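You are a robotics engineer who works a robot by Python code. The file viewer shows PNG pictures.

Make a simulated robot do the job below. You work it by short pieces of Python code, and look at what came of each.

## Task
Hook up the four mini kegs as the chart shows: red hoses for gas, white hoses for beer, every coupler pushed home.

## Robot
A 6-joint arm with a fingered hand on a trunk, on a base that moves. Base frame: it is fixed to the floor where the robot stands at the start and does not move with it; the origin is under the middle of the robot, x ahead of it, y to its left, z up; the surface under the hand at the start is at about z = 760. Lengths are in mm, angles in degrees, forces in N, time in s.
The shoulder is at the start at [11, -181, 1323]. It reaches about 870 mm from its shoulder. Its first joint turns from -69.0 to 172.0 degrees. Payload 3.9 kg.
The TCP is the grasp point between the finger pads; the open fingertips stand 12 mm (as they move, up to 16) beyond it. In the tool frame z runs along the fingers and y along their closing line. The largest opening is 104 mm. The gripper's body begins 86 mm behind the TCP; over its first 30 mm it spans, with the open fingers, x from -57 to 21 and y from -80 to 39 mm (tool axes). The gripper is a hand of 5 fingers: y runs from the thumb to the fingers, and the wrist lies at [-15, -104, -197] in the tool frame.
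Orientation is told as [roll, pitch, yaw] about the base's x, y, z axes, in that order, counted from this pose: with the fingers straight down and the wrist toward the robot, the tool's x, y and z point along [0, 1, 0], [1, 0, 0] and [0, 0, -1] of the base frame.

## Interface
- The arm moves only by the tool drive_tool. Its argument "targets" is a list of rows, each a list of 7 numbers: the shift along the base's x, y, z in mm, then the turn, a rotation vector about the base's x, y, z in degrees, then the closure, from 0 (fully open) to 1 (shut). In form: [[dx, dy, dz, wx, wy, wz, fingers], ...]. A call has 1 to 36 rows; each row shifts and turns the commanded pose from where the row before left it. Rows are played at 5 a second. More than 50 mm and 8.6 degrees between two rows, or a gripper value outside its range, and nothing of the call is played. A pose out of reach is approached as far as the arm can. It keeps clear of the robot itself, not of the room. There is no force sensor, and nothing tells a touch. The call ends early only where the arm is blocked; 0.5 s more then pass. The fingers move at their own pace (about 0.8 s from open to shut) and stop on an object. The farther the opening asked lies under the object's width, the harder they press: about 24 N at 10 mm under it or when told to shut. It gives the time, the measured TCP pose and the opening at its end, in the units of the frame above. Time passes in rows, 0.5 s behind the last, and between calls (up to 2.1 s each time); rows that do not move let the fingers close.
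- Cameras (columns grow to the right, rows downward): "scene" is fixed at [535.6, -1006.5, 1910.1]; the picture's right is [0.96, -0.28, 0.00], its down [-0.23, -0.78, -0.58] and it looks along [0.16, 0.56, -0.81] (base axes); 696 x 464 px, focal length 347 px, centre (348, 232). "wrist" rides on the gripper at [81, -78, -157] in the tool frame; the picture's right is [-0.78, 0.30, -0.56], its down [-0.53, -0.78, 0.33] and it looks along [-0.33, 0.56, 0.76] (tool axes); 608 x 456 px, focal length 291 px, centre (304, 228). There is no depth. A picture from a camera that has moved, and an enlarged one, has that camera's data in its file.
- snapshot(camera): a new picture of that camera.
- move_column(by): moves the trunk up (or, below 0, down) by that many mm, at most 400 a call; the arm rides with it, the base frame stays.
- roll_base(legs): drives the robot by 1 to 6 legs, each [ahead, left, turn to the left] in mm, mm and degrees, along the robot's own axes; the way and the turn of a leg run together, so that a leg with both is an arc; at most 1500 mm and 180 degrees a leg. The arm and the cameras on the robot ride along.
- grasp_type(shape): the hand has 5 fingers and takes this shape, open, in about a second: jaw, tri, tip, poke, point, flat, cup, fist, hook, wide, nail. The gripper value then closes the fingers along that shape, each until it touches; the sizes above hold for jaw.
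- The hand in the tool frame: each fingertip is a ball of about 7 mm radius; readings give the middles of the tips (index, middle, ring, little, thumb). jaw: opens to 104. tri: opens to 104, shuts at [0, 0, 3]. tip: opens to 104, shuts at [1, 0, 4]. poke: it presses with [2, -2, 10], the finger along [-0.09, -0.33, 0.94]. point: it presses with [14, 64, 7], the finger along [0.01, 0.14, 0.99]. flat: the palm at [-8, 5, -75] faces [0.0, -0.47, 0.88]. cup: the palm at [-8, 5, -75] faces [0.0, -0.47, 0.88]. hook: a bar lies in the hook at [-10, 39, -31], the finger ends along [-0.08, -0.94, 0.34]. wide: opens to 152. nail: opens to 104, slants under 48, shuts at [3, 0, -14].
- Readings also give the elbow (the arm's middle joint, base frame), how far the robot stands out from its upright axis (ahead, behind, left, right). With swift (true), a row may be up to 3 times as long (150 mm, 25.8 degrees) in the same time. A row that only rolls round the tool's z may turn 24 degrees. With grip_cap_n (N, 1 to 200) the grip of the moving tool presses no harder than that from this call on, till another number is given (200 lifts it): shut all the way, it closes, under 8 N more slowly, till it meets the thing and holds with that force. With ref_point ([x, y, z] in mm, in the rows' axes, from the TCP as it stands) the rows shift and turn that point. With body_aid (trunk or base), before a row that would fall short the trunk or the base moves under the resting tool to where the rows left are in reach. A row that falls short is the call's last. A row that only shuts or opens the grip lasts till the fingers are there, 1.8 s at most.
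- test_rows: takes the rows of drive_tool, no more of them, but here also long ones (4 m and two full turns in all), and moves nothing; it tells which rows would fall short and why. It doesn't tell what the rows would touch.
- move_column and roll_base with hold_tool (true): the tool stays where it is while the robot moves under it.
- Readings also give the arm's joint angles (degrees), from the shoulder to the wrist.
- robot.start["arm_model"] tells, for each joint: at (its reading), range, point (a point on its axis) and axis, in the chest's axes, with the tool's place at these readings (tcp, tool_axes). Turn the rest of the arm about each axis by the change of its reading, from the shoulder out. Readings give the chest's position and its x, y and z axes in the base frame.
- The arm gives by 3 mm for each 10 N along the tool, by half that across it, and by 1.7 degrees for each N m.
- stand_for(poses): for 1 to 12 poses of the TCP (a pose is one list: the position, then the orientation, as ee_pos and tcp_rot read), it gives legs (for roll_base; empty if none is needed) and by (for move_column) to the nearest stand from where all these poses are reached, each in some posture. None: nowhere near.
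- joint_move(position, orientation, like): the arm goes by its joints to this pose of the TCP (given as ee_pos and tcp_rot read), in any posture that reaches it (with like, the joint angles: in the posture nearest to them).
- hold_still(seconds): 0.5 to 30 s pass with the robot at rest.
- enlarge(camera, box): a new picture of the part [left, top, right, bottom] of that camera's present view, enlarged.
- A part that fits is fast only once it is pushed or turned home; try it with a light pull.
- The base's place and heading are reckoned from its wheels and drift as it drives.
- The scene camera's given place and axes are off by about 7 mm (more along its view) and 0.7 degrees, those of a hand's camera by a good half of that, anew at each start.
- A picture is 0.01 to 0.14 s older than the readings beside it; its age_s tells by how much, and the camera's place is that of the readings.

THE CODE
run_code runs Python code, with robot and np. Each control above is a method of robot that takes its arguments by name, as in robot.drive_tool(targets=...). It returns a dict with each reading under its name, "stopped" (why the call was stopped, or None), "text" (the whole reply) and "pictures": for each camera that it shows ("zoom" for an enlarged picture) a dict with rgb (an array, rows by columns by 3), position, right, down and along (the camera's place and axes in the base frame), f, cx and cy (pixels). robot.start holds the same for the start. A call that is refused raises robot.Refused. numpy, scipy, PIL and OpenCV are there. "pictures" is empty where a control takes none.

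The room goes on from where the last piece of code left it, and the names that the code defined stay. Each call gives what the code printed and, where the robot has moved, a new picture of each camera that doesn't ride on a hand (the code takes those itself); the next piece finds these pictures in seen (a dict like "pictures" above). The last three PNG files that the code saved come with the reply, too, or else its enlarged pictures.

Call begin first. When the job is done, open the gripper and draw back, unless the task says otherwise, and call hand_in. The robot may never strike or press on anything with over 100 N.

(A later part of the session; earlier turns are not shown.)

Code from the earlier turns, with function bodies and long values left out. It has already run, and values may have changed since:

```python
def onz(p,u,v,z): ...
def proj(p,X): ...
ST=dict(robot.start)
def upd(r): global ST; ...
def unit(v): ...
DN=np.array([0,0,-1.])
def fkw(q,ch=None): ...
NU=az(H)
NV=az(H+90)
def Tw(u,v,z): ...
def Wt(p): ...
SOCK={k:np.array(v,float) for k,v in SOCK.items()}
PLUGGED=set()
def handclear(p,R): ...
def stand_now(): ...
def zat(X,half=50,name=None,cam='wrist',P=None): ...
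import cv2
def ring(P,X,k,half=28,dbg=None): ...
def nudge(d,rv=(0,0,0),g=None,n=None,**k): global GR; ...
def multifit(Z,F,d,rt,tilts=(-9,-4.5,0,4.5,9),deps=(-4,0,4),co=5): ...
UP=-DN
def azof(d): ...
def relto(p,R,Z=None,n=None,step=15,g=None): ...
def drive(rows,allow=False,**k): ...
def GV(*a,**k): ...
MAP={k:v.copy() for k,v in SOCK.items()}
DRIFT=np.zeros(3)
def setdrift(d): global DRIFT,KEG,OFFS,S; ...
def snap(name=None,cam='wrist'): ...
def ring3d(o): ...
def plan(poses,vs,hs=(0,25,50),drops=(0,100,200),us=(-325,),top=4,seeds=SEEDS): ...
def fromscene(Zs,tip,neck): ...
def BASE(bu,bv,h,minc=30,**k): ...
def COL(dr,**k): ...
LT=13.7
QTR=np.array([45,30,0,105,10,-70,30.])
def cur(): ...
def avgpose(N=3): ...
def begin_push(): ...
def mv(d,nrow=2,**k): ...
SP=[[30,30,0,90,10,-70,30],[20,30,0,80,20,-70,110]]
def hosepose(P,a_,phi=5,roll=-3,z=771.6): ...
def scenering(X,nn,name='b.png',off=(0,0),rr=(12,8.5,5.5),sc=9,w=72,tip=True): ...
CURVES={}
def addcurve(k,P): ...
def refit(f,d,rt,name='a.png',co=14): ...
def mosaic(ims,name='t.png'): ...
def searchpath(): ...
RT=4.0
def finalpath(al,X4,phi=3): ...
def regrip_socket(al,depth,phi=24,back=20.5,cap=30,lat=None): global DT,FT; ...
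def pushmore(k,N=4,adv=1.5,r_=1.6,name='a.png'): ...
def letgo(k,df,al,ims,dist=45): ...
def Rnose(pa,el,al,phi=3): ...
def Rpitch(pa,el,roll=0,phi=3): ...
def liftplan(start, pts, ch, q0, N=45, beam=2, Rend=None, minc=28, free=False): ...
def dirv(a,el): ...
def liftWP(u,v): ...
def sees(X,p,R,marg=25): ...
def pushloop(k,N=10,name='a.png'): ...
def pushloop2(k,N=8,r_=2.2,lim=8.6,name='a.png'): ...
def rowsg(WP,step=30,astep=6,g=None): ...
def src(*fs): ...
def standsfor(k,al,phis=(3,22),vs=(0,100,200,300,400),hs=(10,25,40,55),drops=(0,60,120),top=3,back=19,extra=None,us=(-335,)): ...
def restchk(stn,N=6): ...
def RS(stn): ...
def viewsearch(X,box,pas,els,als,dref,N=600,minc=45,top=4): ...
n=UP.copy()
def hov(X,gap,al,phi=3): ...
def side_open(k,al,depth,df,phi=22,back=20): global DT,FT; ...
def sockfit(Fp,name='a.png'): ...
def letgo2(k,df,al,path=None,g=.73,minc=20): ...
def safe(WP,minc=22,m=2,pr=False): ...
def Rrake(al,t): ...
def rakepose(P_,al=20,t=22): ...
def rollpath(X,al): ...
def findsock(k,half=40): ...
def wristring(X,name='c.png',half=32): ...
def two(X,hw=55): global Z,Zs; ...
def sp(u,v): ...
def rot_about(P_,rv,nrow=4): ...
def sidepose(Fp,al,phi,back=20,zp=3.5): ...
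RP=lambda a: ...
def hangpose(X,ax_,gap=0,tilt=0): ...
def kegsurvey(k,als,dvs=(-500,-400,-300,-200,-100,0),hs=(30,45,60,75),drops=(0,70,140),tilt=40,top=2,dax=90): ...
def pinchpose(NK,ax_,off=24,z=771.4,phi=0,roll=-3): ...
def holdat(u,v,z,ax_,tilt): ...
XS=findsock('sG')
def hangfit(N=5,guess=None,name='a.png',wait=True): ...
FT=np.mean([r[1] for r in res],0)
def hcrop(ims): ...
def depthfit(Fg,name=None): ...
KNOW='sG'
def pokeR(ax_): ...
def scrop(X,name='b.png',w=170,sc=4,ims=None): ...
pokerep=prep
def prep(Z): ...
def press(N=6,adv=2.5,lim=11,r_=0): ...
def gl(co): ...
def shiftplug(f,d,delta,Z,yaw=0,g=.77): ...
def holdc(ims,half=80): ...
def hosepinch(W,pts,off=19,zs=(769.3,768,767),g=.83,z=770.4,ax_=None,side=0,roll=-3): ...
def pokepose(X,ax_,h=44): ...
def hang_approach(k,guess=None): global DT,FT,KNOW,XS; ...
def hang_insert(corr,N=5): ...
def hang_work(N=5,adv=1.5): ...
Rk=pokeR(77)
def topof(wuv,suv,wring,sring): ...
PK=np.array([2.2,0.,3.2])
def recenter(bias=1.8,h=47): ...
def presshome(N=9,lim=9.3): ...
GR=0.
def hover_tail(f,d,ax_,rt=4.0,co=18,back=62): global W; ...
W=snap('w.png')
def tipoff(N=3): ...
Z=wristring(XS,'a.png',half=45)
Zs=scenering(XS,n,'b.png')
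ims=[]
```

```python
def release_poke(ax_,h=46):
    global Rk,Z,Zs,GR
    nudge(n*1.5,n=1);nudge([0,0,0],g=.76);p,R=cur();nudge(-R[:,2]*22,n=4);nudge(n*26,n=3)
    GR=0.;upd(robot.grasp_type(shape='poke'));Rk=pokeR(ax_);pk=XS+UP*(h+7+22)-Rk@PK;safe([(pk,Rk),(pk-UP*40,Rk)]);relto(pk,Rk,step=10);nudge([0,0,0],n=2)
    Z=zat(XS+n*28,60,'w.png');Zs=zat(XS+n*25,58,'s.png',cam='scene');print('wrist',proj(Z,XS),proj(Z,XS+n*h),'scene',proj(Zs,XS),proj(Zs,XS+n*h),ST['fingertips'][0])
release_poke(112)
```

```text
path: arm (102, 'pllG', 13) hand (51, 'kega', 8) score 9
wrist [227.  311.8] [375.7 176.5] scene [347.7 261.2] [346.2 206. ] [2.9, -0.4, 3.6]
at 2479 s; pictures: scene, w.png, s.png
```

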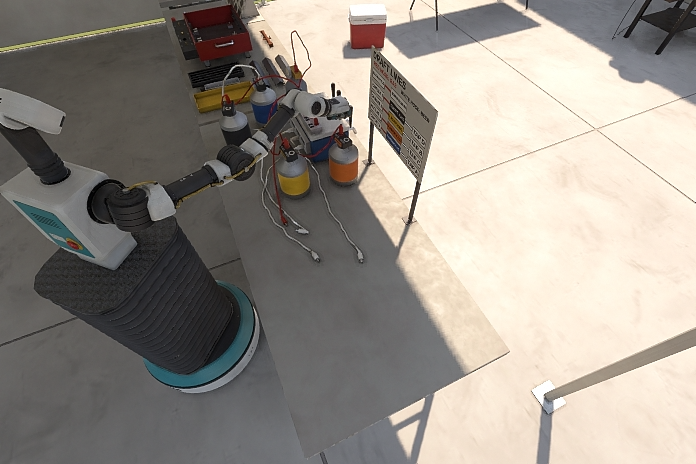

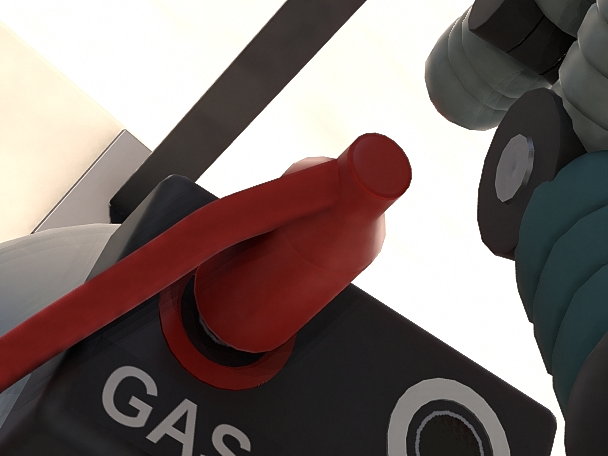

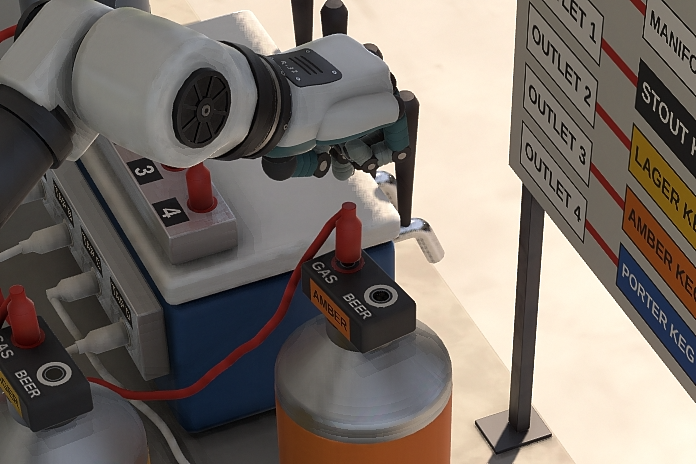

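```python
def poke_start(TOP,bias=1.0):
    p,R=avgpose(3);tipc=p+R@np.array(ST['fingertips'][0]);yh=unit(R[:,1]*[1,1,0]);tgt=TOP+UP*(7+4)+yh*bias
    nudge(tgt-tipc,n=5);p,R=avgpose(3);tipc=p+R@np.array(ST['fingertips'][0]);nudge(tgt-tipc,n=2);scrop(XS+n*35,'c.png')
    begin_push();pokerep('start');mv(-n*3,2);mv(-n*2.5,2);pokerep('touch')
TOP=topof((380,165),(349,205),(227,318),(347.5,262))
poke_start(TOP,bias=0.3);h,df=presshome()
```

```text
top-ring [ 2.7  1.1 45.9] err 0.1 0.2 ring-XS [-0.5 -0.6 -0.2]
  start top 52.2 deficit 1.0 side [-0.4 -0.3  0. ] lat [2.6 1.  0. ] tip [ 3.5 -0.5  2.8]
  touch top 44.5 deficit -1.2 side [-0.5  0.4  0. ] lat [2.5 1.7 0. ] tip [ 3.5 -0.5  2.8]
  now top 44.5 deficit -1.2 side [-0.5  0.4  0. ] lat [2.5 1.7 0. ] tip [ 3.5 -0.5  2.8]
   top 43.9 deficit 0.5 side [-0.8 -0.4  0. ] lat [3.8 0.1 0. ] tip [2.1 1.8 3.9]
   top 42.6 deficit 1.4 side [-1.7 -0.2  0. ] lat [ 2.  -0.3  0. ] tip [1.2 2.3 4.1]
   top 41.5 deficit 2.4 side [-1.3 -0.1  0. ] lat [0.7 0.8 0. ] tip [2.1 2.  4.3]
   top 41.6 deficit 3.8 side [-1.6  0.2  0. ] lat [1.7 1.7 0. ] tip [2.1 3.6 4.1]
   top 40.8 deficit 3.7 side [-1.3  0.4  0. ] lat [1.3 0.  0. ] tip [1.3 3.7 2.6]
   top 38.5 deficit 4.4 side [-1.4 -0.8  0. ] lat [ 0.9 -0.6  0. ] tip [1.8 3.4 3.7]
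   top 37.4 deficit 5.3 side [-1.3 -0.5  0. ] lat [ 1.  -0.3  0. ] tip [1.8 3.4 3.7]
   top 36.9 deficit 6.8 side [-1.8 -0.7  0. ] lat [ 0.6 -0.5  0. ] tip [1.8 3.4 3.7]
   top 37.0 deficit 8.9 side [-1.5 -0.6  0. ] lat [ 0.9 -0.4  0. ] tip [1.8 3.4 3.7]
at 2506 s; pictures: scene, c.png, a.png, b.png
```

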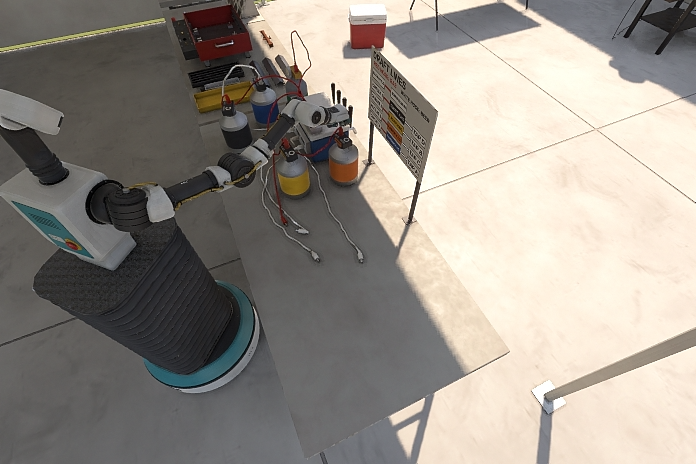

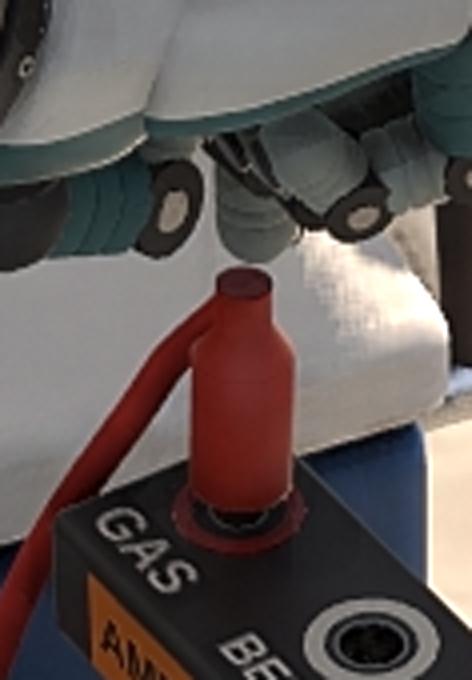

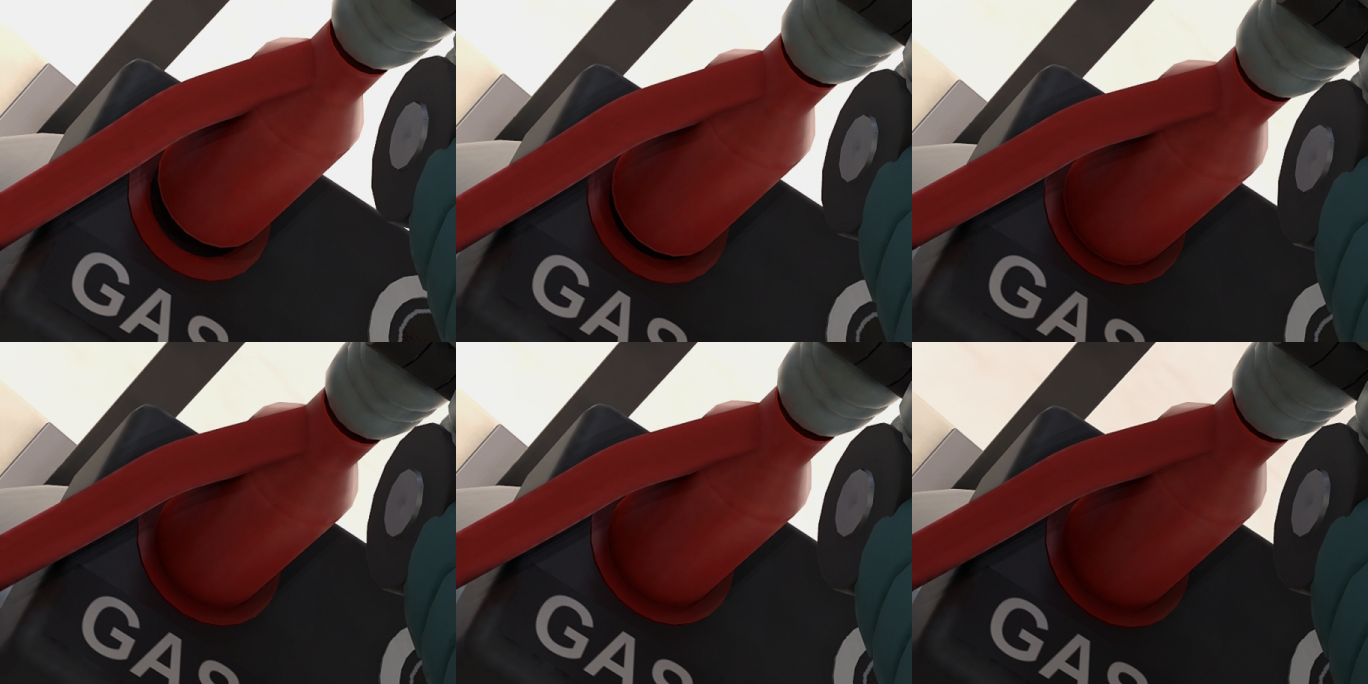

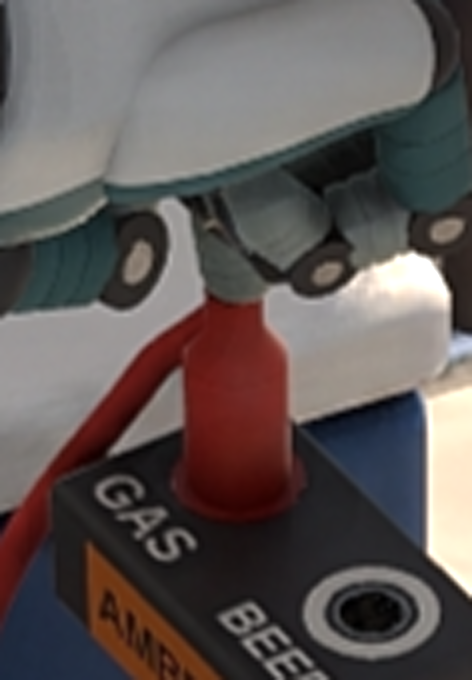

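```python
def poke_end(k,df):
    global GR
    mv(n*(df+2),3);nudge(n*60,n=4);PLUGGED.add(k);scrop(XS+n*25);GR=0.;upd(robot.grasp_type(shape='tri'));nudge([0,0,0],g=.8,n=2)
poke_end('aG',df)
addcurve('r3',[(508,260,990),(490,245,1025),(440,225,1035),(380,205,990),(345,180,900),(380,130,860),(450,90,860),(520,70,930),(555,58,1015)])
COL(0);GV(*fkw(QTR),q1=QTR);Zs=zat(Tw(260,-170,770),58,'s.png',cam='scene');Zs1=zat(Tw(340,300,950),95,'s1.png',cam='scene')
print(CURVES['w1'][::3].round())
X=MAP['pG']+NU*0+NV*30
for ax_,tl in ((40,22),(20,22),(60,22)):
    hp=hangpose(X,ax_,0,tl);print(ax_,tl,handclear(*hp)[:2],handclear(*pokepose(X,ax_+8,36))[:2])
    o=plan([(hp[0]+UP*160-NV*60,hp[1]),hp,pokepose(X,ax_+8,36)],(450,550,650,750),hs=(20,35,50),drops=(0,60),us=(-340,-420),seeds=SP,top=2)
```

```text
stand (-315, -185, 49.8, 0.0) None
t 2516.7 pos [687.6, 122.3, 1336.5] rot [17.8, -42.7, 28.4] gap 21.5 q [46.0, 28.7, 0.0, 104.9, 9.0, -70.9, 28.6] base [12.1, -184.9, 57.9] stop None
[[ 350.  501. 1035.]
 [ 296.  509. 1081.]
 [ 233.  547. 1054.]
 [ 197.  560. 1011.]
 [ 176.  560.  945.]
 [ 172.  545.  884.]
 [ 178.  521.  836.]
 [ 205.  488.  795.]]
40 22 [(15, 'hw1', 11), (44, 'plpB', 10)] [(9, 'hw1', 10), (32, 'plpB', 9)]
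   (22.5, 23, (102, 'hw1', 16), (-420, 750, 35, 0), [[53, 31, 65, -32, -90, 55], [43, 22, 54, -39, -80, 73], [30, 29, 73, -25, -79, 70]])
   (19.4, 19, (103, 'hw1', 16), (-420, 750, 35, 60), [[61, 32, 65, -34, -94, 49], [46, 24, 62, -38, -86, 66], [34, 31, 80, -22, -86, 65]])
20 22 [(21, 'hw1', 11), (43, 'plpB', 9)] [(10, 'hw1', 14), (32, 'plpB', 9)]
   (8.3, 8, (107, 'hw1', 12), (-420, 750, 50, 0), [[46, 51, 58, -26, -105, 72], [39, 39, 48, -30, -96, 90], [18, 47, 74, -12, -99, 95]])
   (8.0, 8, (111, 'hw1', 12), (-420, 750, 35, 60), [[75, 27, 38, -50, -95, 67], [62, 21, 33, -49, -91, 85], [45, 25, 63, -37, -94, 77]])
60 22 [(11, 'hw1', 11), (45, 'plpB', 10)] [(4, 'hw1', 10), (32, 'plpB', 9)]
   (26.0, 26, (92, 'hw1', 15), (-420, 750, 35, 0), [[41, 40, 83, -11, -87, 45], [30, 28, 74, -24, -72, 59], [19, 38, 84, -7, -68, 59]])
   (20.9, 21, (93, 'hw1', 15), (-420, 750, 35, 60), [[51, 40, 83, -11, -92, 38], [35, 30, 80, -21, -80, 53], [23, 42, 91, -1, -76, 57]])
at 2517 s; pictures: scene, b.png, s.png, s1.png
```

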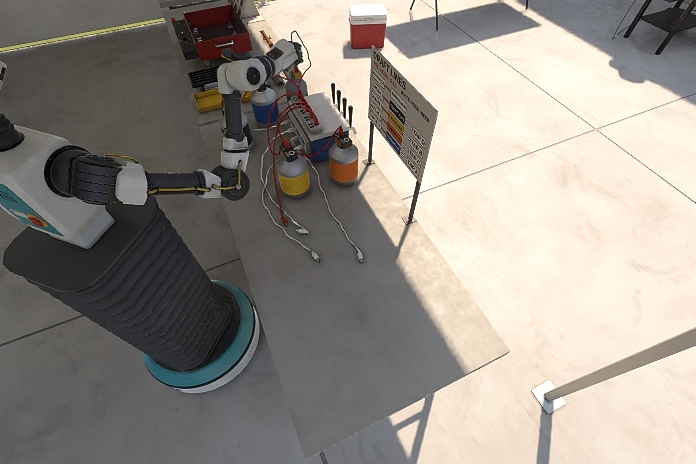

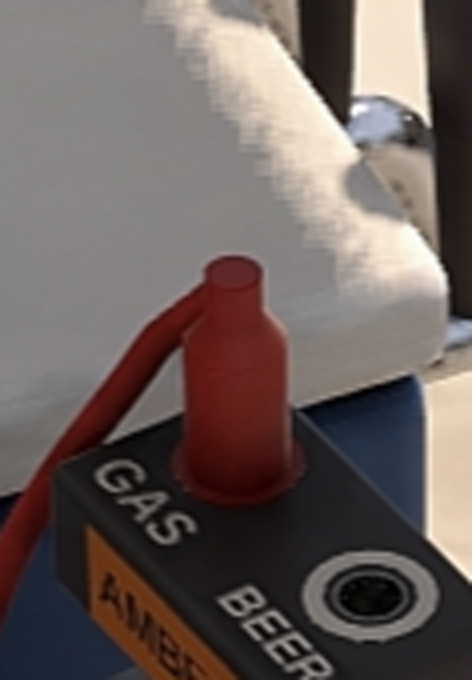

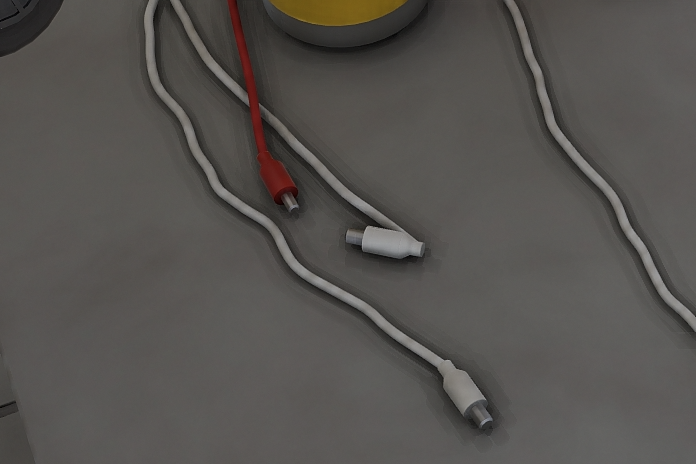

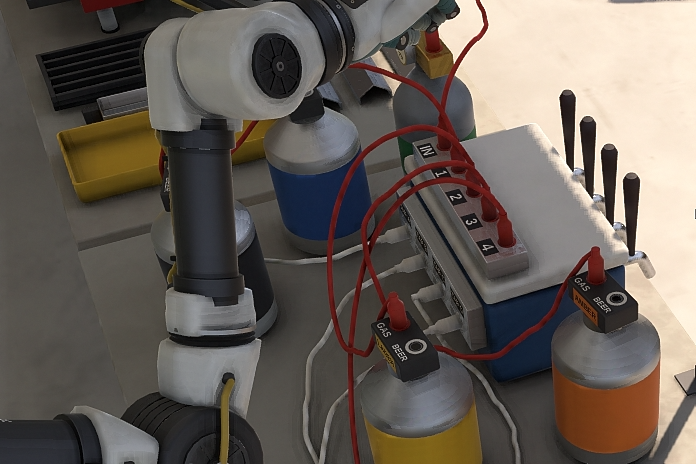

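```python
f2,d2=fromscene(Zs,(293,209),(264,157))
b1=hosepose(f2-d2*13,azof(-d2),phi=0,roll=-3,z=772);b2=(b1[0]-NU*100+NV*25,b1[1]);print(handclear(*b1))
o=plan([b1,b2,(b2[0]+NV*45,b2[1]),holdat(130,-60,950,90,20),holdat(130,0,1150,80,30)],(-400,-320,-240,-160),hs=(35,47,59),drops=(100,160,220),us=(-480,-560,-640),seeds=SP,top=4)
```

```text
scene plug [ 229.  -123.9  769.3] -85.7 52
[(32, 'table', 8), (42, 'hr2', 9), (93, 'kegl', 15)]
   (20.7, 21, (126, 'table', 12), (-640, -240, 59, 220), [[48, 42, 53, 11, -65, 34], [28, 43, 86, 12, -80, 51], [37, 35, 79, 3, -80, 46], [42, 40, 96, -6, -92, 46], [80, 20, 72, -41, -91, 31]])
   (18.0, 18, (130, 'table', 15), (-640, -160, 59, 160), [[36, 46, 47, 18, -53, 33], [9, 50, 84, 18, -65, 58], [20, 42, 79, 10, -69, 52], [12, 61, 103, 10, -81, 69], [59, 32, 88, -28, -95, 35]])
   (15.4, 15, (124, 'table', 12), (-560, -240, 59, 160), [[26, 39, 71, 9, -67, 48], [14, 34, 94, 2, -79, 57], [23, 27, 87, -5, -79, 52], [27, 31, 107, -16, -94, 50], [62, 14, 89, -47, -98, 32]])
   (15.2, 15, (127, 'table', 15), (-560, -240, 59, 100), [[28, 33, 55, 2, -55, 46], [14, 28, 81, -5, -68, 56], [21, 22, 74, -10, -68, 54], [20, 27, 99, -20, -84, 54], [51, 13, 88, -46, -93, 40]])
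at 2517 s; pictures: none, as the robot has not moved
```

```python
BASE(-600,-220,56);COL(180);print(stand_now())
f1,d1=hover_tail(f2,d2,90)
```

```text
stand (-608, -216, 56.1, 1.0) None
stand (-608, -216, 56.1, 180.0) None
(-608, -216, 56.1, 180.0)
q[41, 42, 0, 65, 10, -73, 40] T[226, -128, 834] det -0.91 d[-45, 0, -89] z[5, 0, -100] cl(94, 'table', 8)
t 2526.3 pos [542.8, -50.8, 832.0] rot [0.0, -3.1, 8.2] gap 21.5 q [40.8, 41.3, 0.0, 65.7, 8.9, -73.3, 40.1] base [-273.8, -257.7, 64.3] stop None
plug [ 236.8 -140.7  769.4] -80.8 score 0.53 tool [-16.1   4.2  63. ]
neck px [317.6 232.3] shift [  7.8 -16.9   0.1]
at 2526 s; pictures: scene, a.png, w.png
```

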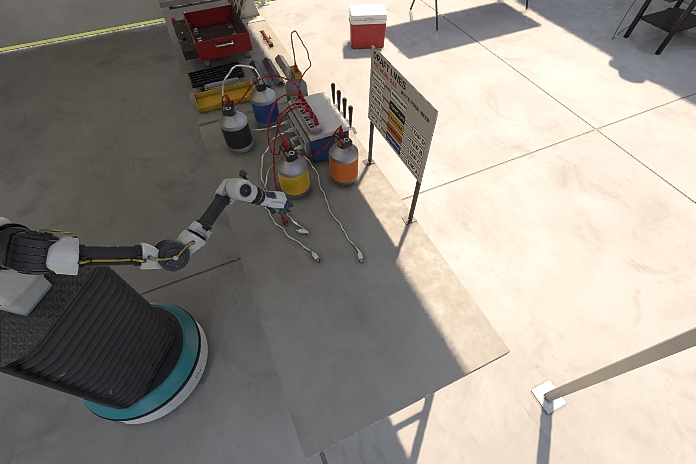

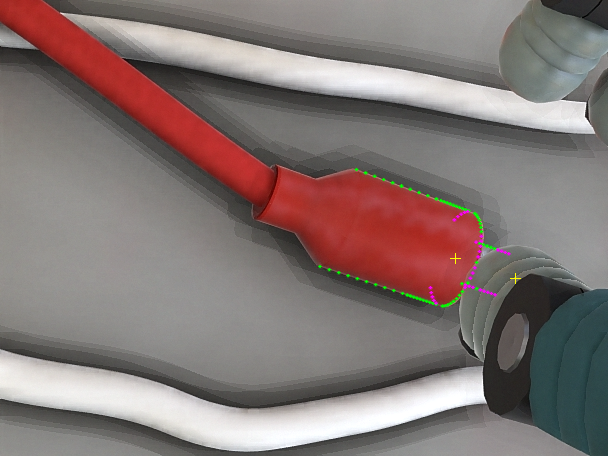

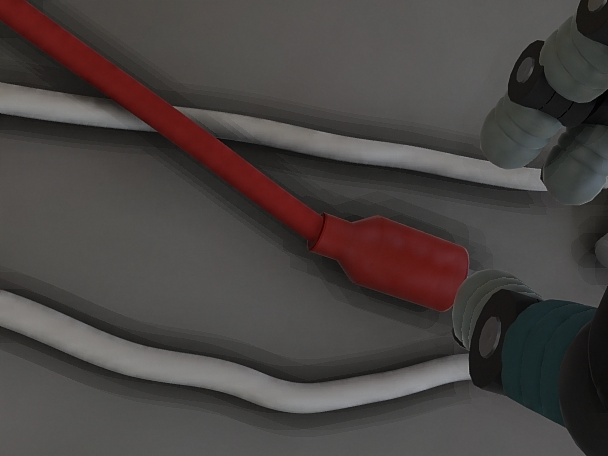

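```python
setdrift(DRIFT+(f1-f2)*[1,1,0])
f2,d2=shiftplug(f1,d1,-NU*13-NV*14,W,yaw=-8,g=.785)
p,R=cur();nudge(-R[:,0]*25,n=2);f1,d1,Z=refit(f2,d2,4.0,'a.png',co=10);W=zat(f1-d1*45,100,'w.png');print(proj(W,f1-d1*39))
```

```text
(array([ 39.,  41.,   0.,  57.,  15., -60.,  30.]), 32, (134, 'table', 12), [(32, 'table', 8), (41, 'hr2', 9)])
   (array([ 32.,  44.,   0.,  65.,  18., -62.,  34.]), 40, (132, 'table', 12), [(32, 'table', 8), (39, 'hr2', 9)])
  fine [ 1.6  0.2 -4.9] [ 0.1 -0.2  0. ]
11.9
plug [ 225.1 -155.8  769.3] -95.2 score 0.69 tool [ 9.8 -2.6 64.9]
[326.8 256. ]
at 2537 s; pictures: scene, a.png, w.png
```

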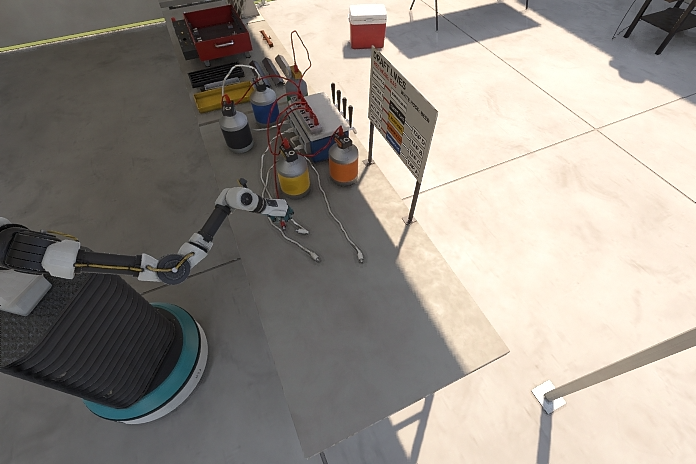

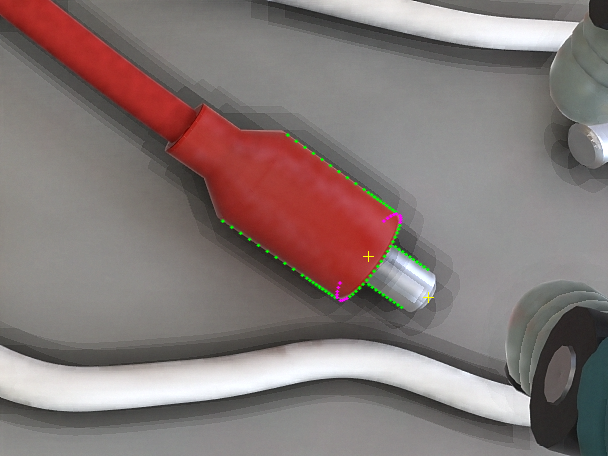

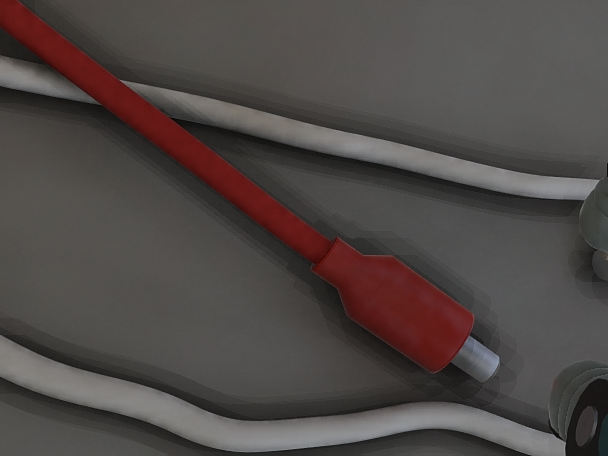

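```python
hosepinch(W,[(325,254),(262,207),(200,160)],off=21,zs=(769.3,770,770.5),g=.865,z=772.0,side=-1.0)
```

```text
[array([ 228.9, -116.4,  769.3]), array([230.9, -97.8, 770. ]), array([233.1, -80.2, 770.5])] 83.4
   (array([ 48.,  33.,   0.,  47.,  -4., -64.,  47.]), 22, (127, 'table', 15), [(32, 'table', 8), (38, 'hr2', 9)])
  fine [-0.   1.5 -5.7] [ 0.3 -0.  -0. ]
z 775.1904281824412
[[9.7, 5.2, 5.2], [-8.6, 5.8, 5.6], [-25.3, -6.8, -55.9], [-37.0, -8.0, -63.3], [1.5, -13.0, 4.9]]
[[8.7, 3.8, 5.2], [-8.7, 5.7, 6.5], [-24.6, -5.6, -65.6], [-36.8, -5.5, -71.1], [0.1, -13.4, 4.5]]
at 2547 s; pictures: scene, a.png
```

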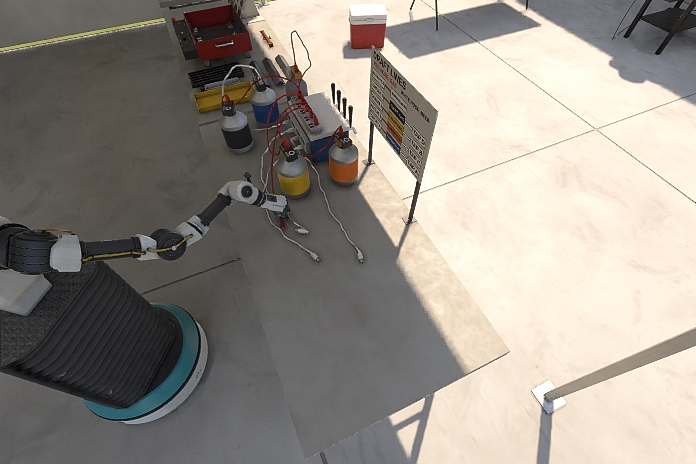

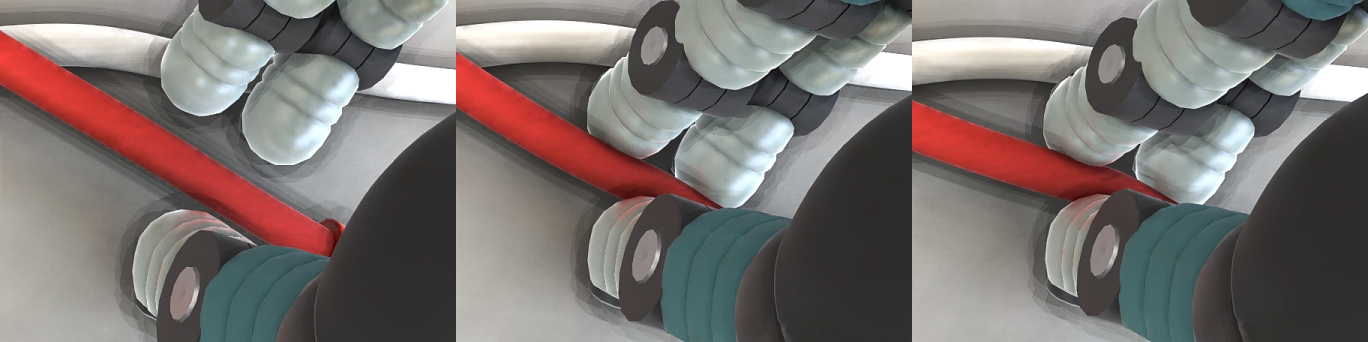

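```python
nudge([0,0,0],g=1.,grip_cap_n=18,n=2);p,R=cur()
WP=[(p+UP*70,R),holdat(170,-50,940,84,18),holdat(140,20,1080,78,30)];safe(WP);drive(rowsg(WP,step=22,astep=5));COL(20,hold_tool=True);print(ST['fingertips'][:2],ST['fingertips'][4])
Zs=zat(Tw(300,160,950),95,'s.png',cam='scene');W=snap('w.png')
```

```text
path: arm (153, 'kegl', 16) hand (71, 'kegl', 15) score 17
stand (-608, -216, 56.1, 20.0) None
[[12.2, 2.8, 4.4], [-11.8, 5.0, 4.7]] [0.1, -10.9, 4.0]
at 2556 s; pictures: scene, s.png, w.png
```

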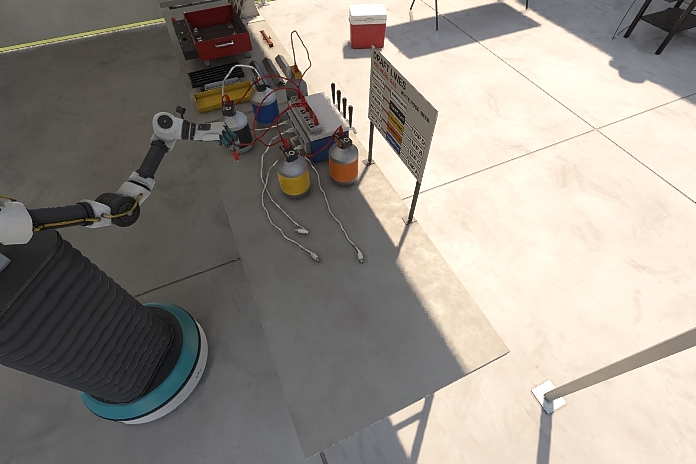

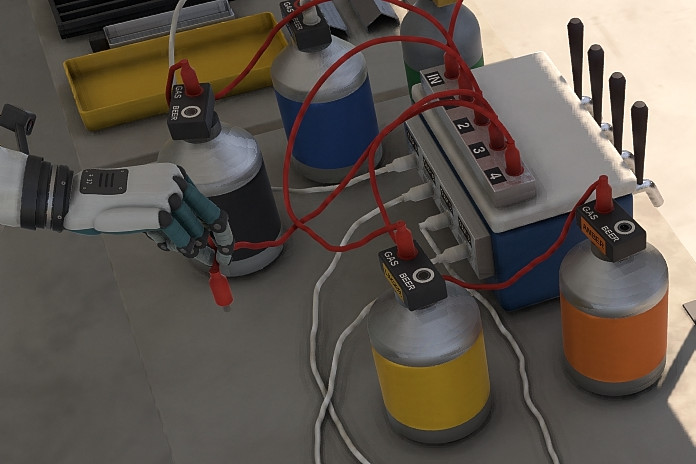

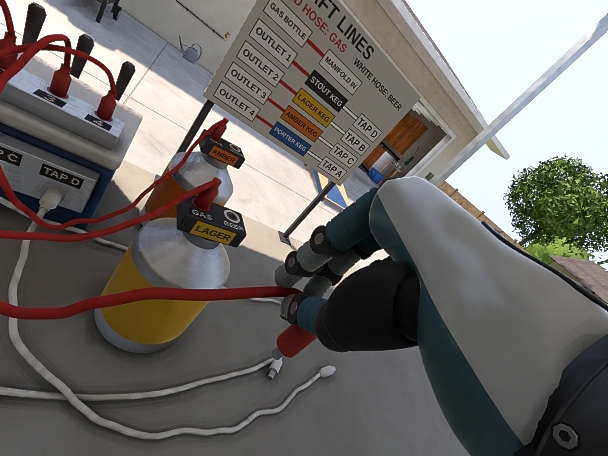

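```python
WP=[holdat(150,50,1235,70,35)];safe(WP);drive(rowsg(WP,step=22,astep=5));ims=[]
def sview(X,half,ims): ims.append(cv2.resize(np.asarray(zat(X,half,cam='scene')['rgb']).astype(np.uint8),(660,440)))
BASE(-600,0,56);sview(Tw(300,300,1050),100,ims);BASE(-560,280,46);sview(Tw(300,350,1050),100,ims);print(Wt(cur()[0]),ST['fingertips'][:2],ST['fingertips'][4]);mosaic(ims,'s.png')
```

```text
path: arm (377, 'kegs', 15) hand (241, 'pllG', 9) score 9
stand (-604, 0, 56.4, 20.0) None
stand (-550, 289, 46.1, 20.0) None
[ 243.7  419.8 1236.8] [[12.2, 2.8, 4.4], [-11.8, 5.0, 4.7]] [0.1, -10.9, 4.0]
at 2567 s; pictures: scene, s.png
```

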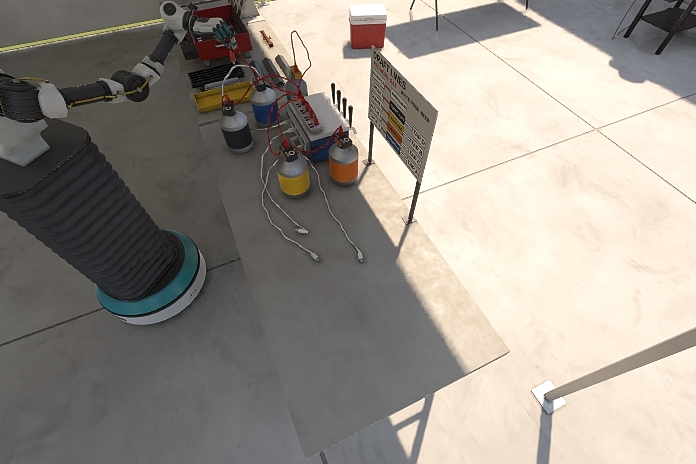

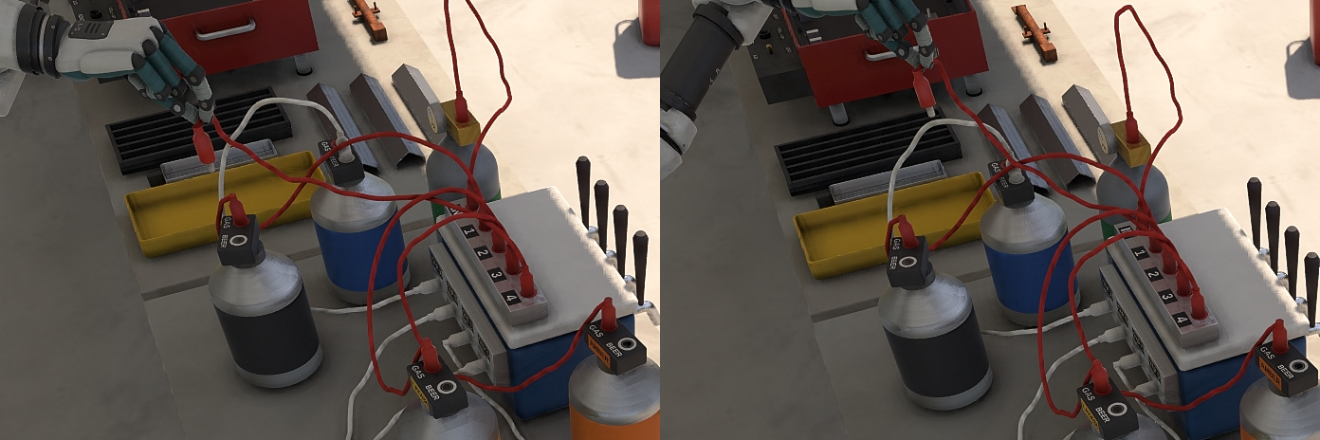

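```python
BASE(-450,450,35);print(Wt(cur()[0]));BASE(-425,590,35);print(Wt(cur()[0]));setdrift(NU*0+NV*36)
X=SOCK['pG'];hp=hangpose(X,38,0,22);WP=[(hp[0]+UP*170-NV*20,hp[1])]
RS((-420,740,35,20));safe(WP);drive(rowsg(WP,step=20,astep=5));print(Wt(cur()[0]),ST['fingertips'][:2],ST['fingertips'][4])
Zs=zat(Tw(380,480,1050),85,'s.png',cam='scene');W=snap('w.png');print(proj(W,X))
```

```text
stand (-452, 454, 35.4, 20.0) None
[ 356.6  435.4 1238.2]
stand (-418, 599, 35.4, 20.0) None
[ 384.2  573.7 1237.8]
restand path clearance (168, 'hw1', 9) score 15
at new stand (array([ 54.,  26.,   0.,  69., -43., -81.,  50.]), 32, (169, 'hw1', 26))
stand (-420, 736, 35.4, 20.0) None
path: arm (227, 'plsG', 18) hand (166, 'hw1', 8) score 20
[ 365.4  575.9 1209.3] [[11.9, 2.7, 4.2], [-11.8, 5.0, 4.7]] [-0.8, -11.5, 4.2]
[169.4 419.2]
at 2581 s; pictures: scene, s.png, w.png
```

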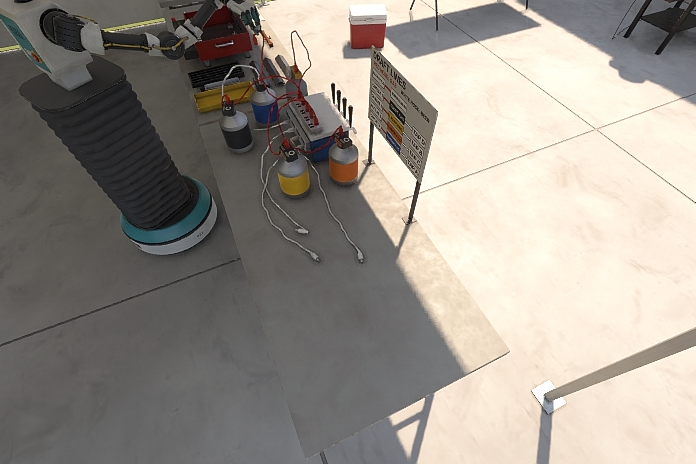

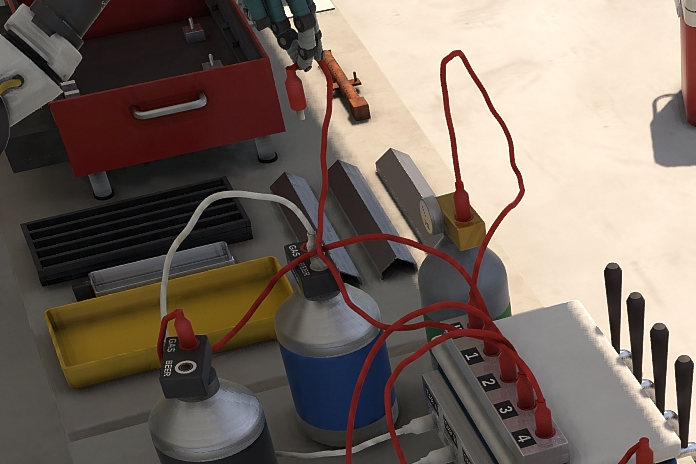

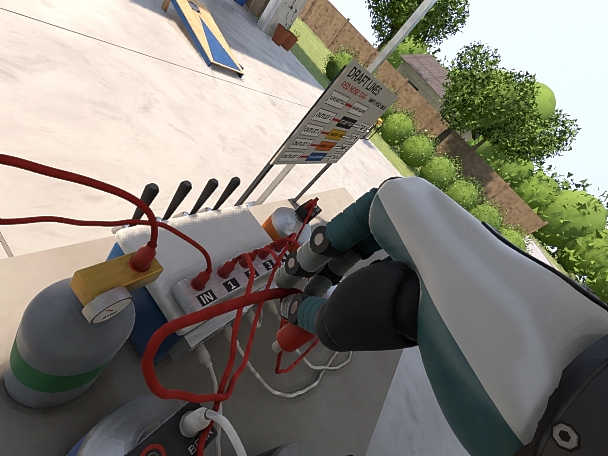

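```python
x_=onz(W,153,453,986);print(Wt(x_),Wt(X));d_=x_-MAP['pG'];d_[2]=0;setdrift(d_);X=SOCK['pG']
hp=hangpose(X,36,0,22);WP=[(hp[0]+UP*120,hp[1]),(hp[0]+UP*55-NU*8,hp[1])];safe(WP,pr=True);drive(rowsg(WP,step=15,astep=5));print(ST['fingertips'][:2],ST['fingertips'][4])
Zs=zat(Tw(350,520,1030),58,'s.png',cam='scene');W=snap('w.png');print(proj(W,X))
```

```text
[333.5 603.1 986. ] [348.8 579.2 985.8]
[ 59.  21.   0.  59. -44. -93.  59.] (164, 'hw1', 9) (145, 'hw1', 8)
[ 57.  18.   0.  58. -46. -94.  63.] (166, 'hw1', 9) (130, 'hw1', 11)
[ 53.  18.   0.  59. -46. -93.  65.] (153, 'hw1', 9) (99, 'hw1', 11)
[ 49.  18.   0.  59. -45. -92.  68.] (143, 'hw1', 9) (70, 'hw1', 11)
path: arm (205, 'plsG', 9) hand (70, 'hw1', 11) score 19
[[11.9, 2.7, 4.2], [-11.8, 5.0, 4.7]] [-0.8, -11.5, 4.2]
[235.4 359.8]
at 2585 s; pictures: scene, s.png, w.png
```

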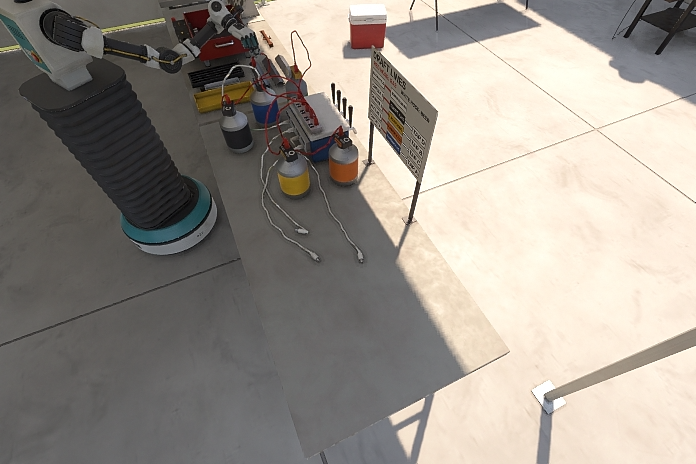

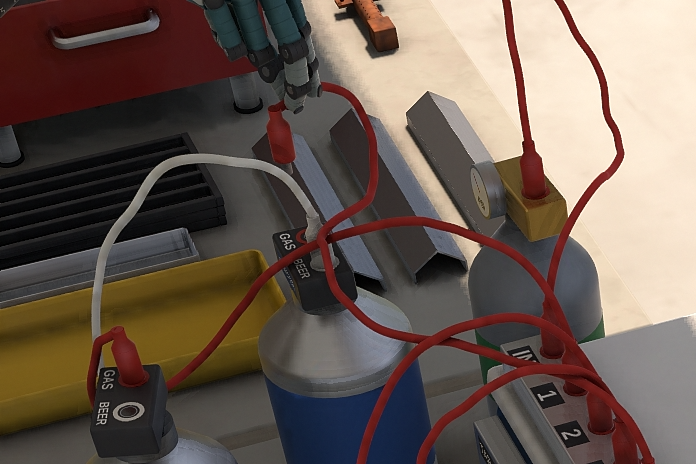

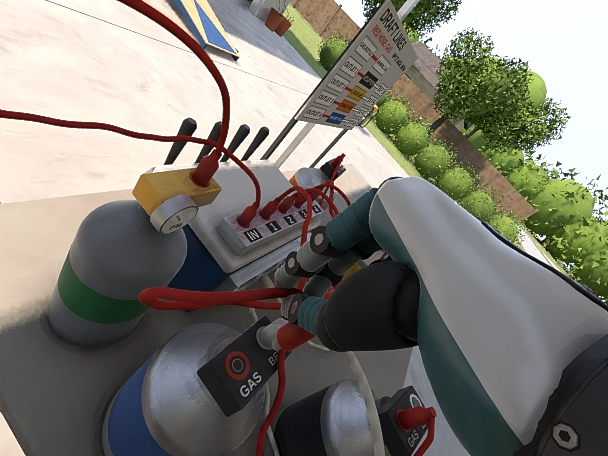

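```python
hang_approach('pG');r=upd(robot.hold_still(seconds=4));e=tipoff(2);Z=wristring(XS,'a.png',half=45);Zs=scenering(XS,n,'b.png')
```

```text
socket pG [537.4 688.8 988.2] vs map [-4.9  1.9  2.5] z-based [-4.8  0.2  0. ] inl 1.0 elev 55
z-based [328.8 604.  985.8] size [328.9 605.7 988.3] best [328.8 604.6 986.6] inl 1.0
0.62 F tool [-24.3 -19.7  42.4] neck tool [-23.3  -6.3   5.8] d [-0. -0. -1.]
0.61 F tool [-24.  -20.2  42.4] neck tool [-25.2  -4.4   6.7] d [ 0.  0. -1.]
0.61 F tool [-24.4 -19.7  42.4] neck tool [-23.5  -6.1   5.9] d [-0. -0. -1.]
path: arm (185, 'kegp', 15) hand (39, 'hw1', 11) score 22
  fine [ 0.3  0.7 -3.8] [ 0.  -0.   0.1]
px/mm u [-4.9 -7.6] v [-5.3  4.5] z [ 5.1 -3.4]
px per mm: u [10.8 -2.7] v [-3.2 -5.7] z [ -2.5 -10.6]
[11.9, 2.7, 4.2]
  tip [0.  0.3 5.5] neck [ 0.1  1.2 58.2] 0.57 0.83
  tip [0.  0.4 5.6] neck [ 0.1  1.1 58.3] 0.59 0.83
px/mm u [-4.9 -7.6] v [-5.3  4.5] z [ 5.1 -3.4]
px per mm: u [10.8 -2.7] v [-3.2 -5.7] z [ -2.5 -10.6]
at 2602 s; pictures: scene, t.png, a.png, b.png
```

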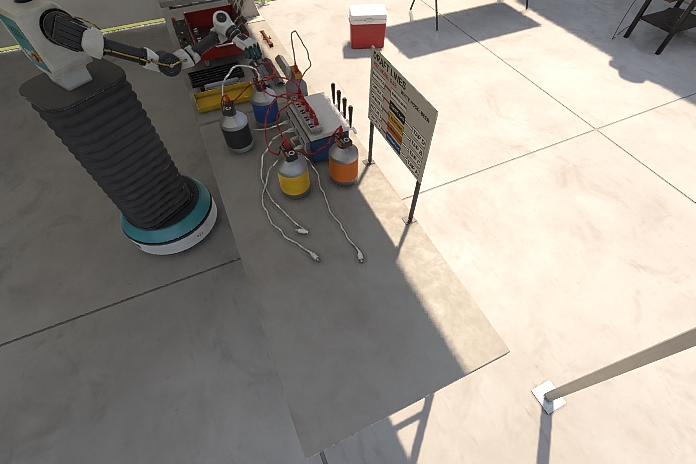

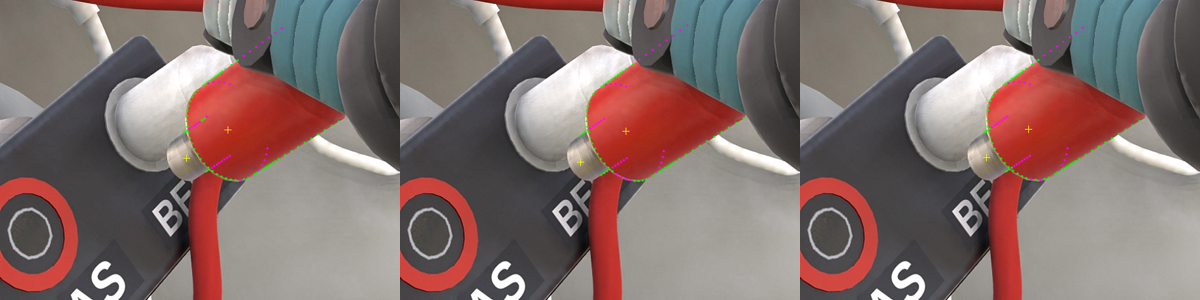

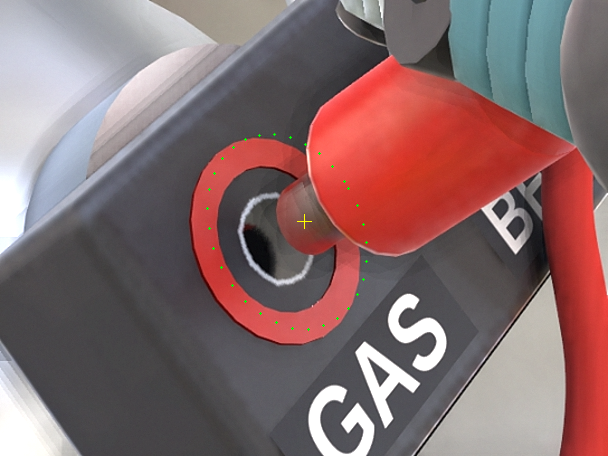

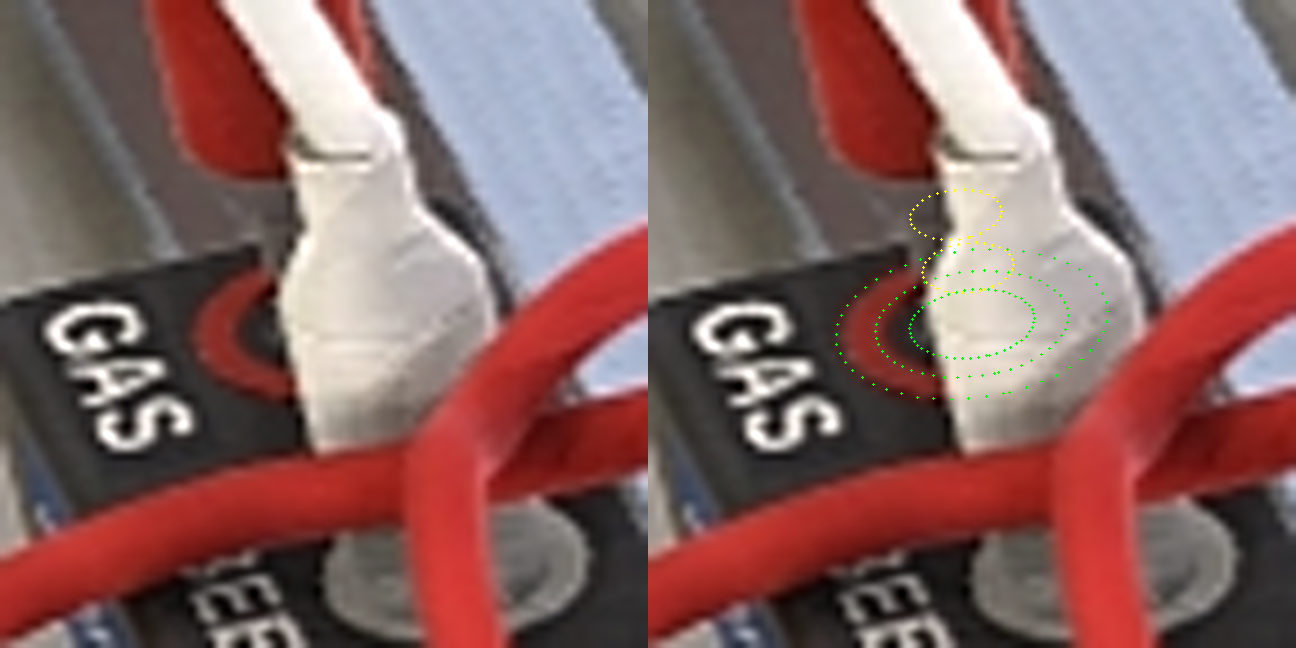

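```python
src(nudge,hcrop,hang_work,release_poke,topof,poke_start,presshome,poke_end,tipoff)
ims=[]
hcrop(ims)
```

```text
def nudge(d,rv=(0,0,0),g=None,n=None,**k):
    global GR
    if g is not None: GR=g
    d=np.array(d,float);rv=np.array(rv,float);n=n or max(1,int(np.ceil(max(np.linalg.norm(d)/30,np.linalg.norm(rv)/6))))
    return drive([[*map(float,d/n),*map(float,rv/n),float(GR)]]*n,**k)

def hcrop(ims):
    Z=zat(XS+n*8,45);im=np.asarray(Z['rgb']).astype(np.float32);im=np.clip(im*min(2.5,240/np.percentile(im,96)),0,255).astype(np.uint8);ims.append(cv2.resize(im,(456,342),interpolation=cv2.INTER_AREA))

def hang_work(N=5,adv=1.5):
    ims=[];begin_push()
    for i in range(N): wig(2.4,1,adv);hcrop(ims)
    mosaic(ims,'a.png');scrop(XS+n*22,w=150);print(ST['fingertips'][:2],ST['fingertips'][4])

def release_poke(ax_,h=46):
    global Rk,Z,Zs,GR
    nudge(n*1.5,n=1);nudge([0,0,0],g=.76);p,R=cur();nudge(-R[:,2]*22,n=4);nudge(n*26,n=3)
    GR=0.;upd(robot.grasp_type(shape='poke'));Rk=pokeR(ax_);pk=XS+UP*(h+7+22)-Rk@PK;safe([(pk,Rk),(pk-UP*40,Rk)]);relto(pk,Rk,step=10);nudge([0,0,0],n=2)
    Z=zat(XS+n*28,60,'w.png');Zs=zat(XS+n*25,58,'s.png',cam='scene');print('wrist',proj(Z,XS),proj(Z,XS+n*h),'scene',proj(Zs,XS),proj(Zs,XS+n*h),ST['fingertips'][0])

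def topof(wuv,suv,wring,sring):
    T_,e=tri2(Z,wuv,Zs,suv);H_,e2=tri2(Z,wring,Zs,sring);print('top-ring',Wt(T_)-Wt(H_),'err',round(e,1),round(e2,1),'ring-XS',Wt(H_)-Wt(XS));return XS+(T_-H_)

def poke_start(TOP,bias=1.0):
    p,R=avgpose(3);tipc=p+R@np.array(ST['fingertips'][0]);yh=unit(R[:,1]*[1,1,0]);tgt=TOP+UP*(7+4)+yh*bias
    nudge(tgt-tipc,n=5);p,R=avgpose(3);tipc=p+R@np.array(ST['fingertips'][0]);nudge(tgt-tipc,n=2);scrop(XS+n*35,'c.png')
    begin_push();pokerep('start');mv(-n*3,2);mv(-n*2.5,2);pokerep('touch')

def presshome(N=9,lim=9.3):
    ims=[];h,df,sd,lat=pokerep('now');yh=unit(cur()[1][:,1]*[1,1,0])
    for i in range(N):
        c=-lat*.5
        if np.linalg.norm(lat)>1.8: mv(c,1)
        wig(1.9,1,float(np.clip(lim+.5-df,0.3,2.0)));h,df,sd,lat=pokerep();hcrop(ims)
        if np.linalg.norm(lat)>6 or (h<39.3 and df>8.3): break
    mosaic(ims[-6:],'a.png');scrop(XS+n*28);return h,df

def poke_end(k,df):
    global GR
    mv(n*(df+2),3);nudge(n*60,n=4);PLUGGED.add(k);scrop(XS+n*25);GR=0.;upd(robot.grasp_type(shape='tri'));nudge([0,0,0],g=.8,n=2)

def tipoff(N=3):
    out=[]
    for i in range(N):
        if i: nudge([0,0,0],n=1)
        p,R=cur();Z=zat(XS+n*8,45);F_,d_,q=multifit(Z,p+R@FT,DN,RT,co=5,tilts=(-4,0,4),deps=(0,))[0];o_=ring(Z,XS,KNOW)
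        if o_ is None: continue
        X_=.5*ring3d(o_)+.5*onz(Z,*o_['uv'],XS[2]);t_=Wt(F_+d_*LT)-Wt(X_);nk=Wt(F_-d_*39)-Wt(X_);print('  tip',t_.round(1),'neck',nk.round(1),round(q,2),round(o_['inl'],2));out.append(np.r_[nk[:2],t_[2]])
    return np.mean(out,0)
at 2602 s; pictures: 3903_zoom.png
```

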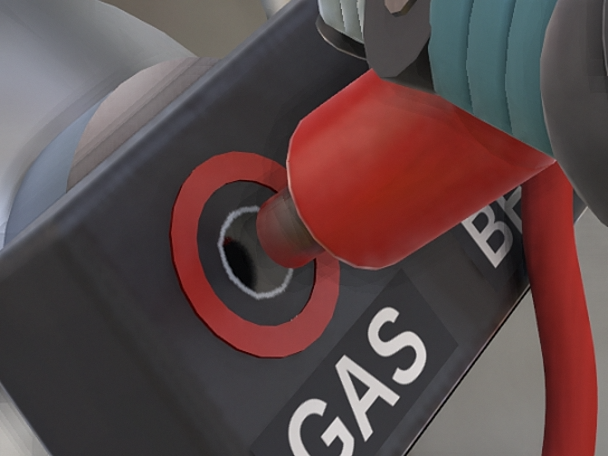

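```python
ims=[]
for dz in (5,4,3):
    nudge(-n*dz,n=4);hcrop(ims)
mosaic(ims,'a.png')
```

```text
at 2606 s; pictures: scene, a.png
```

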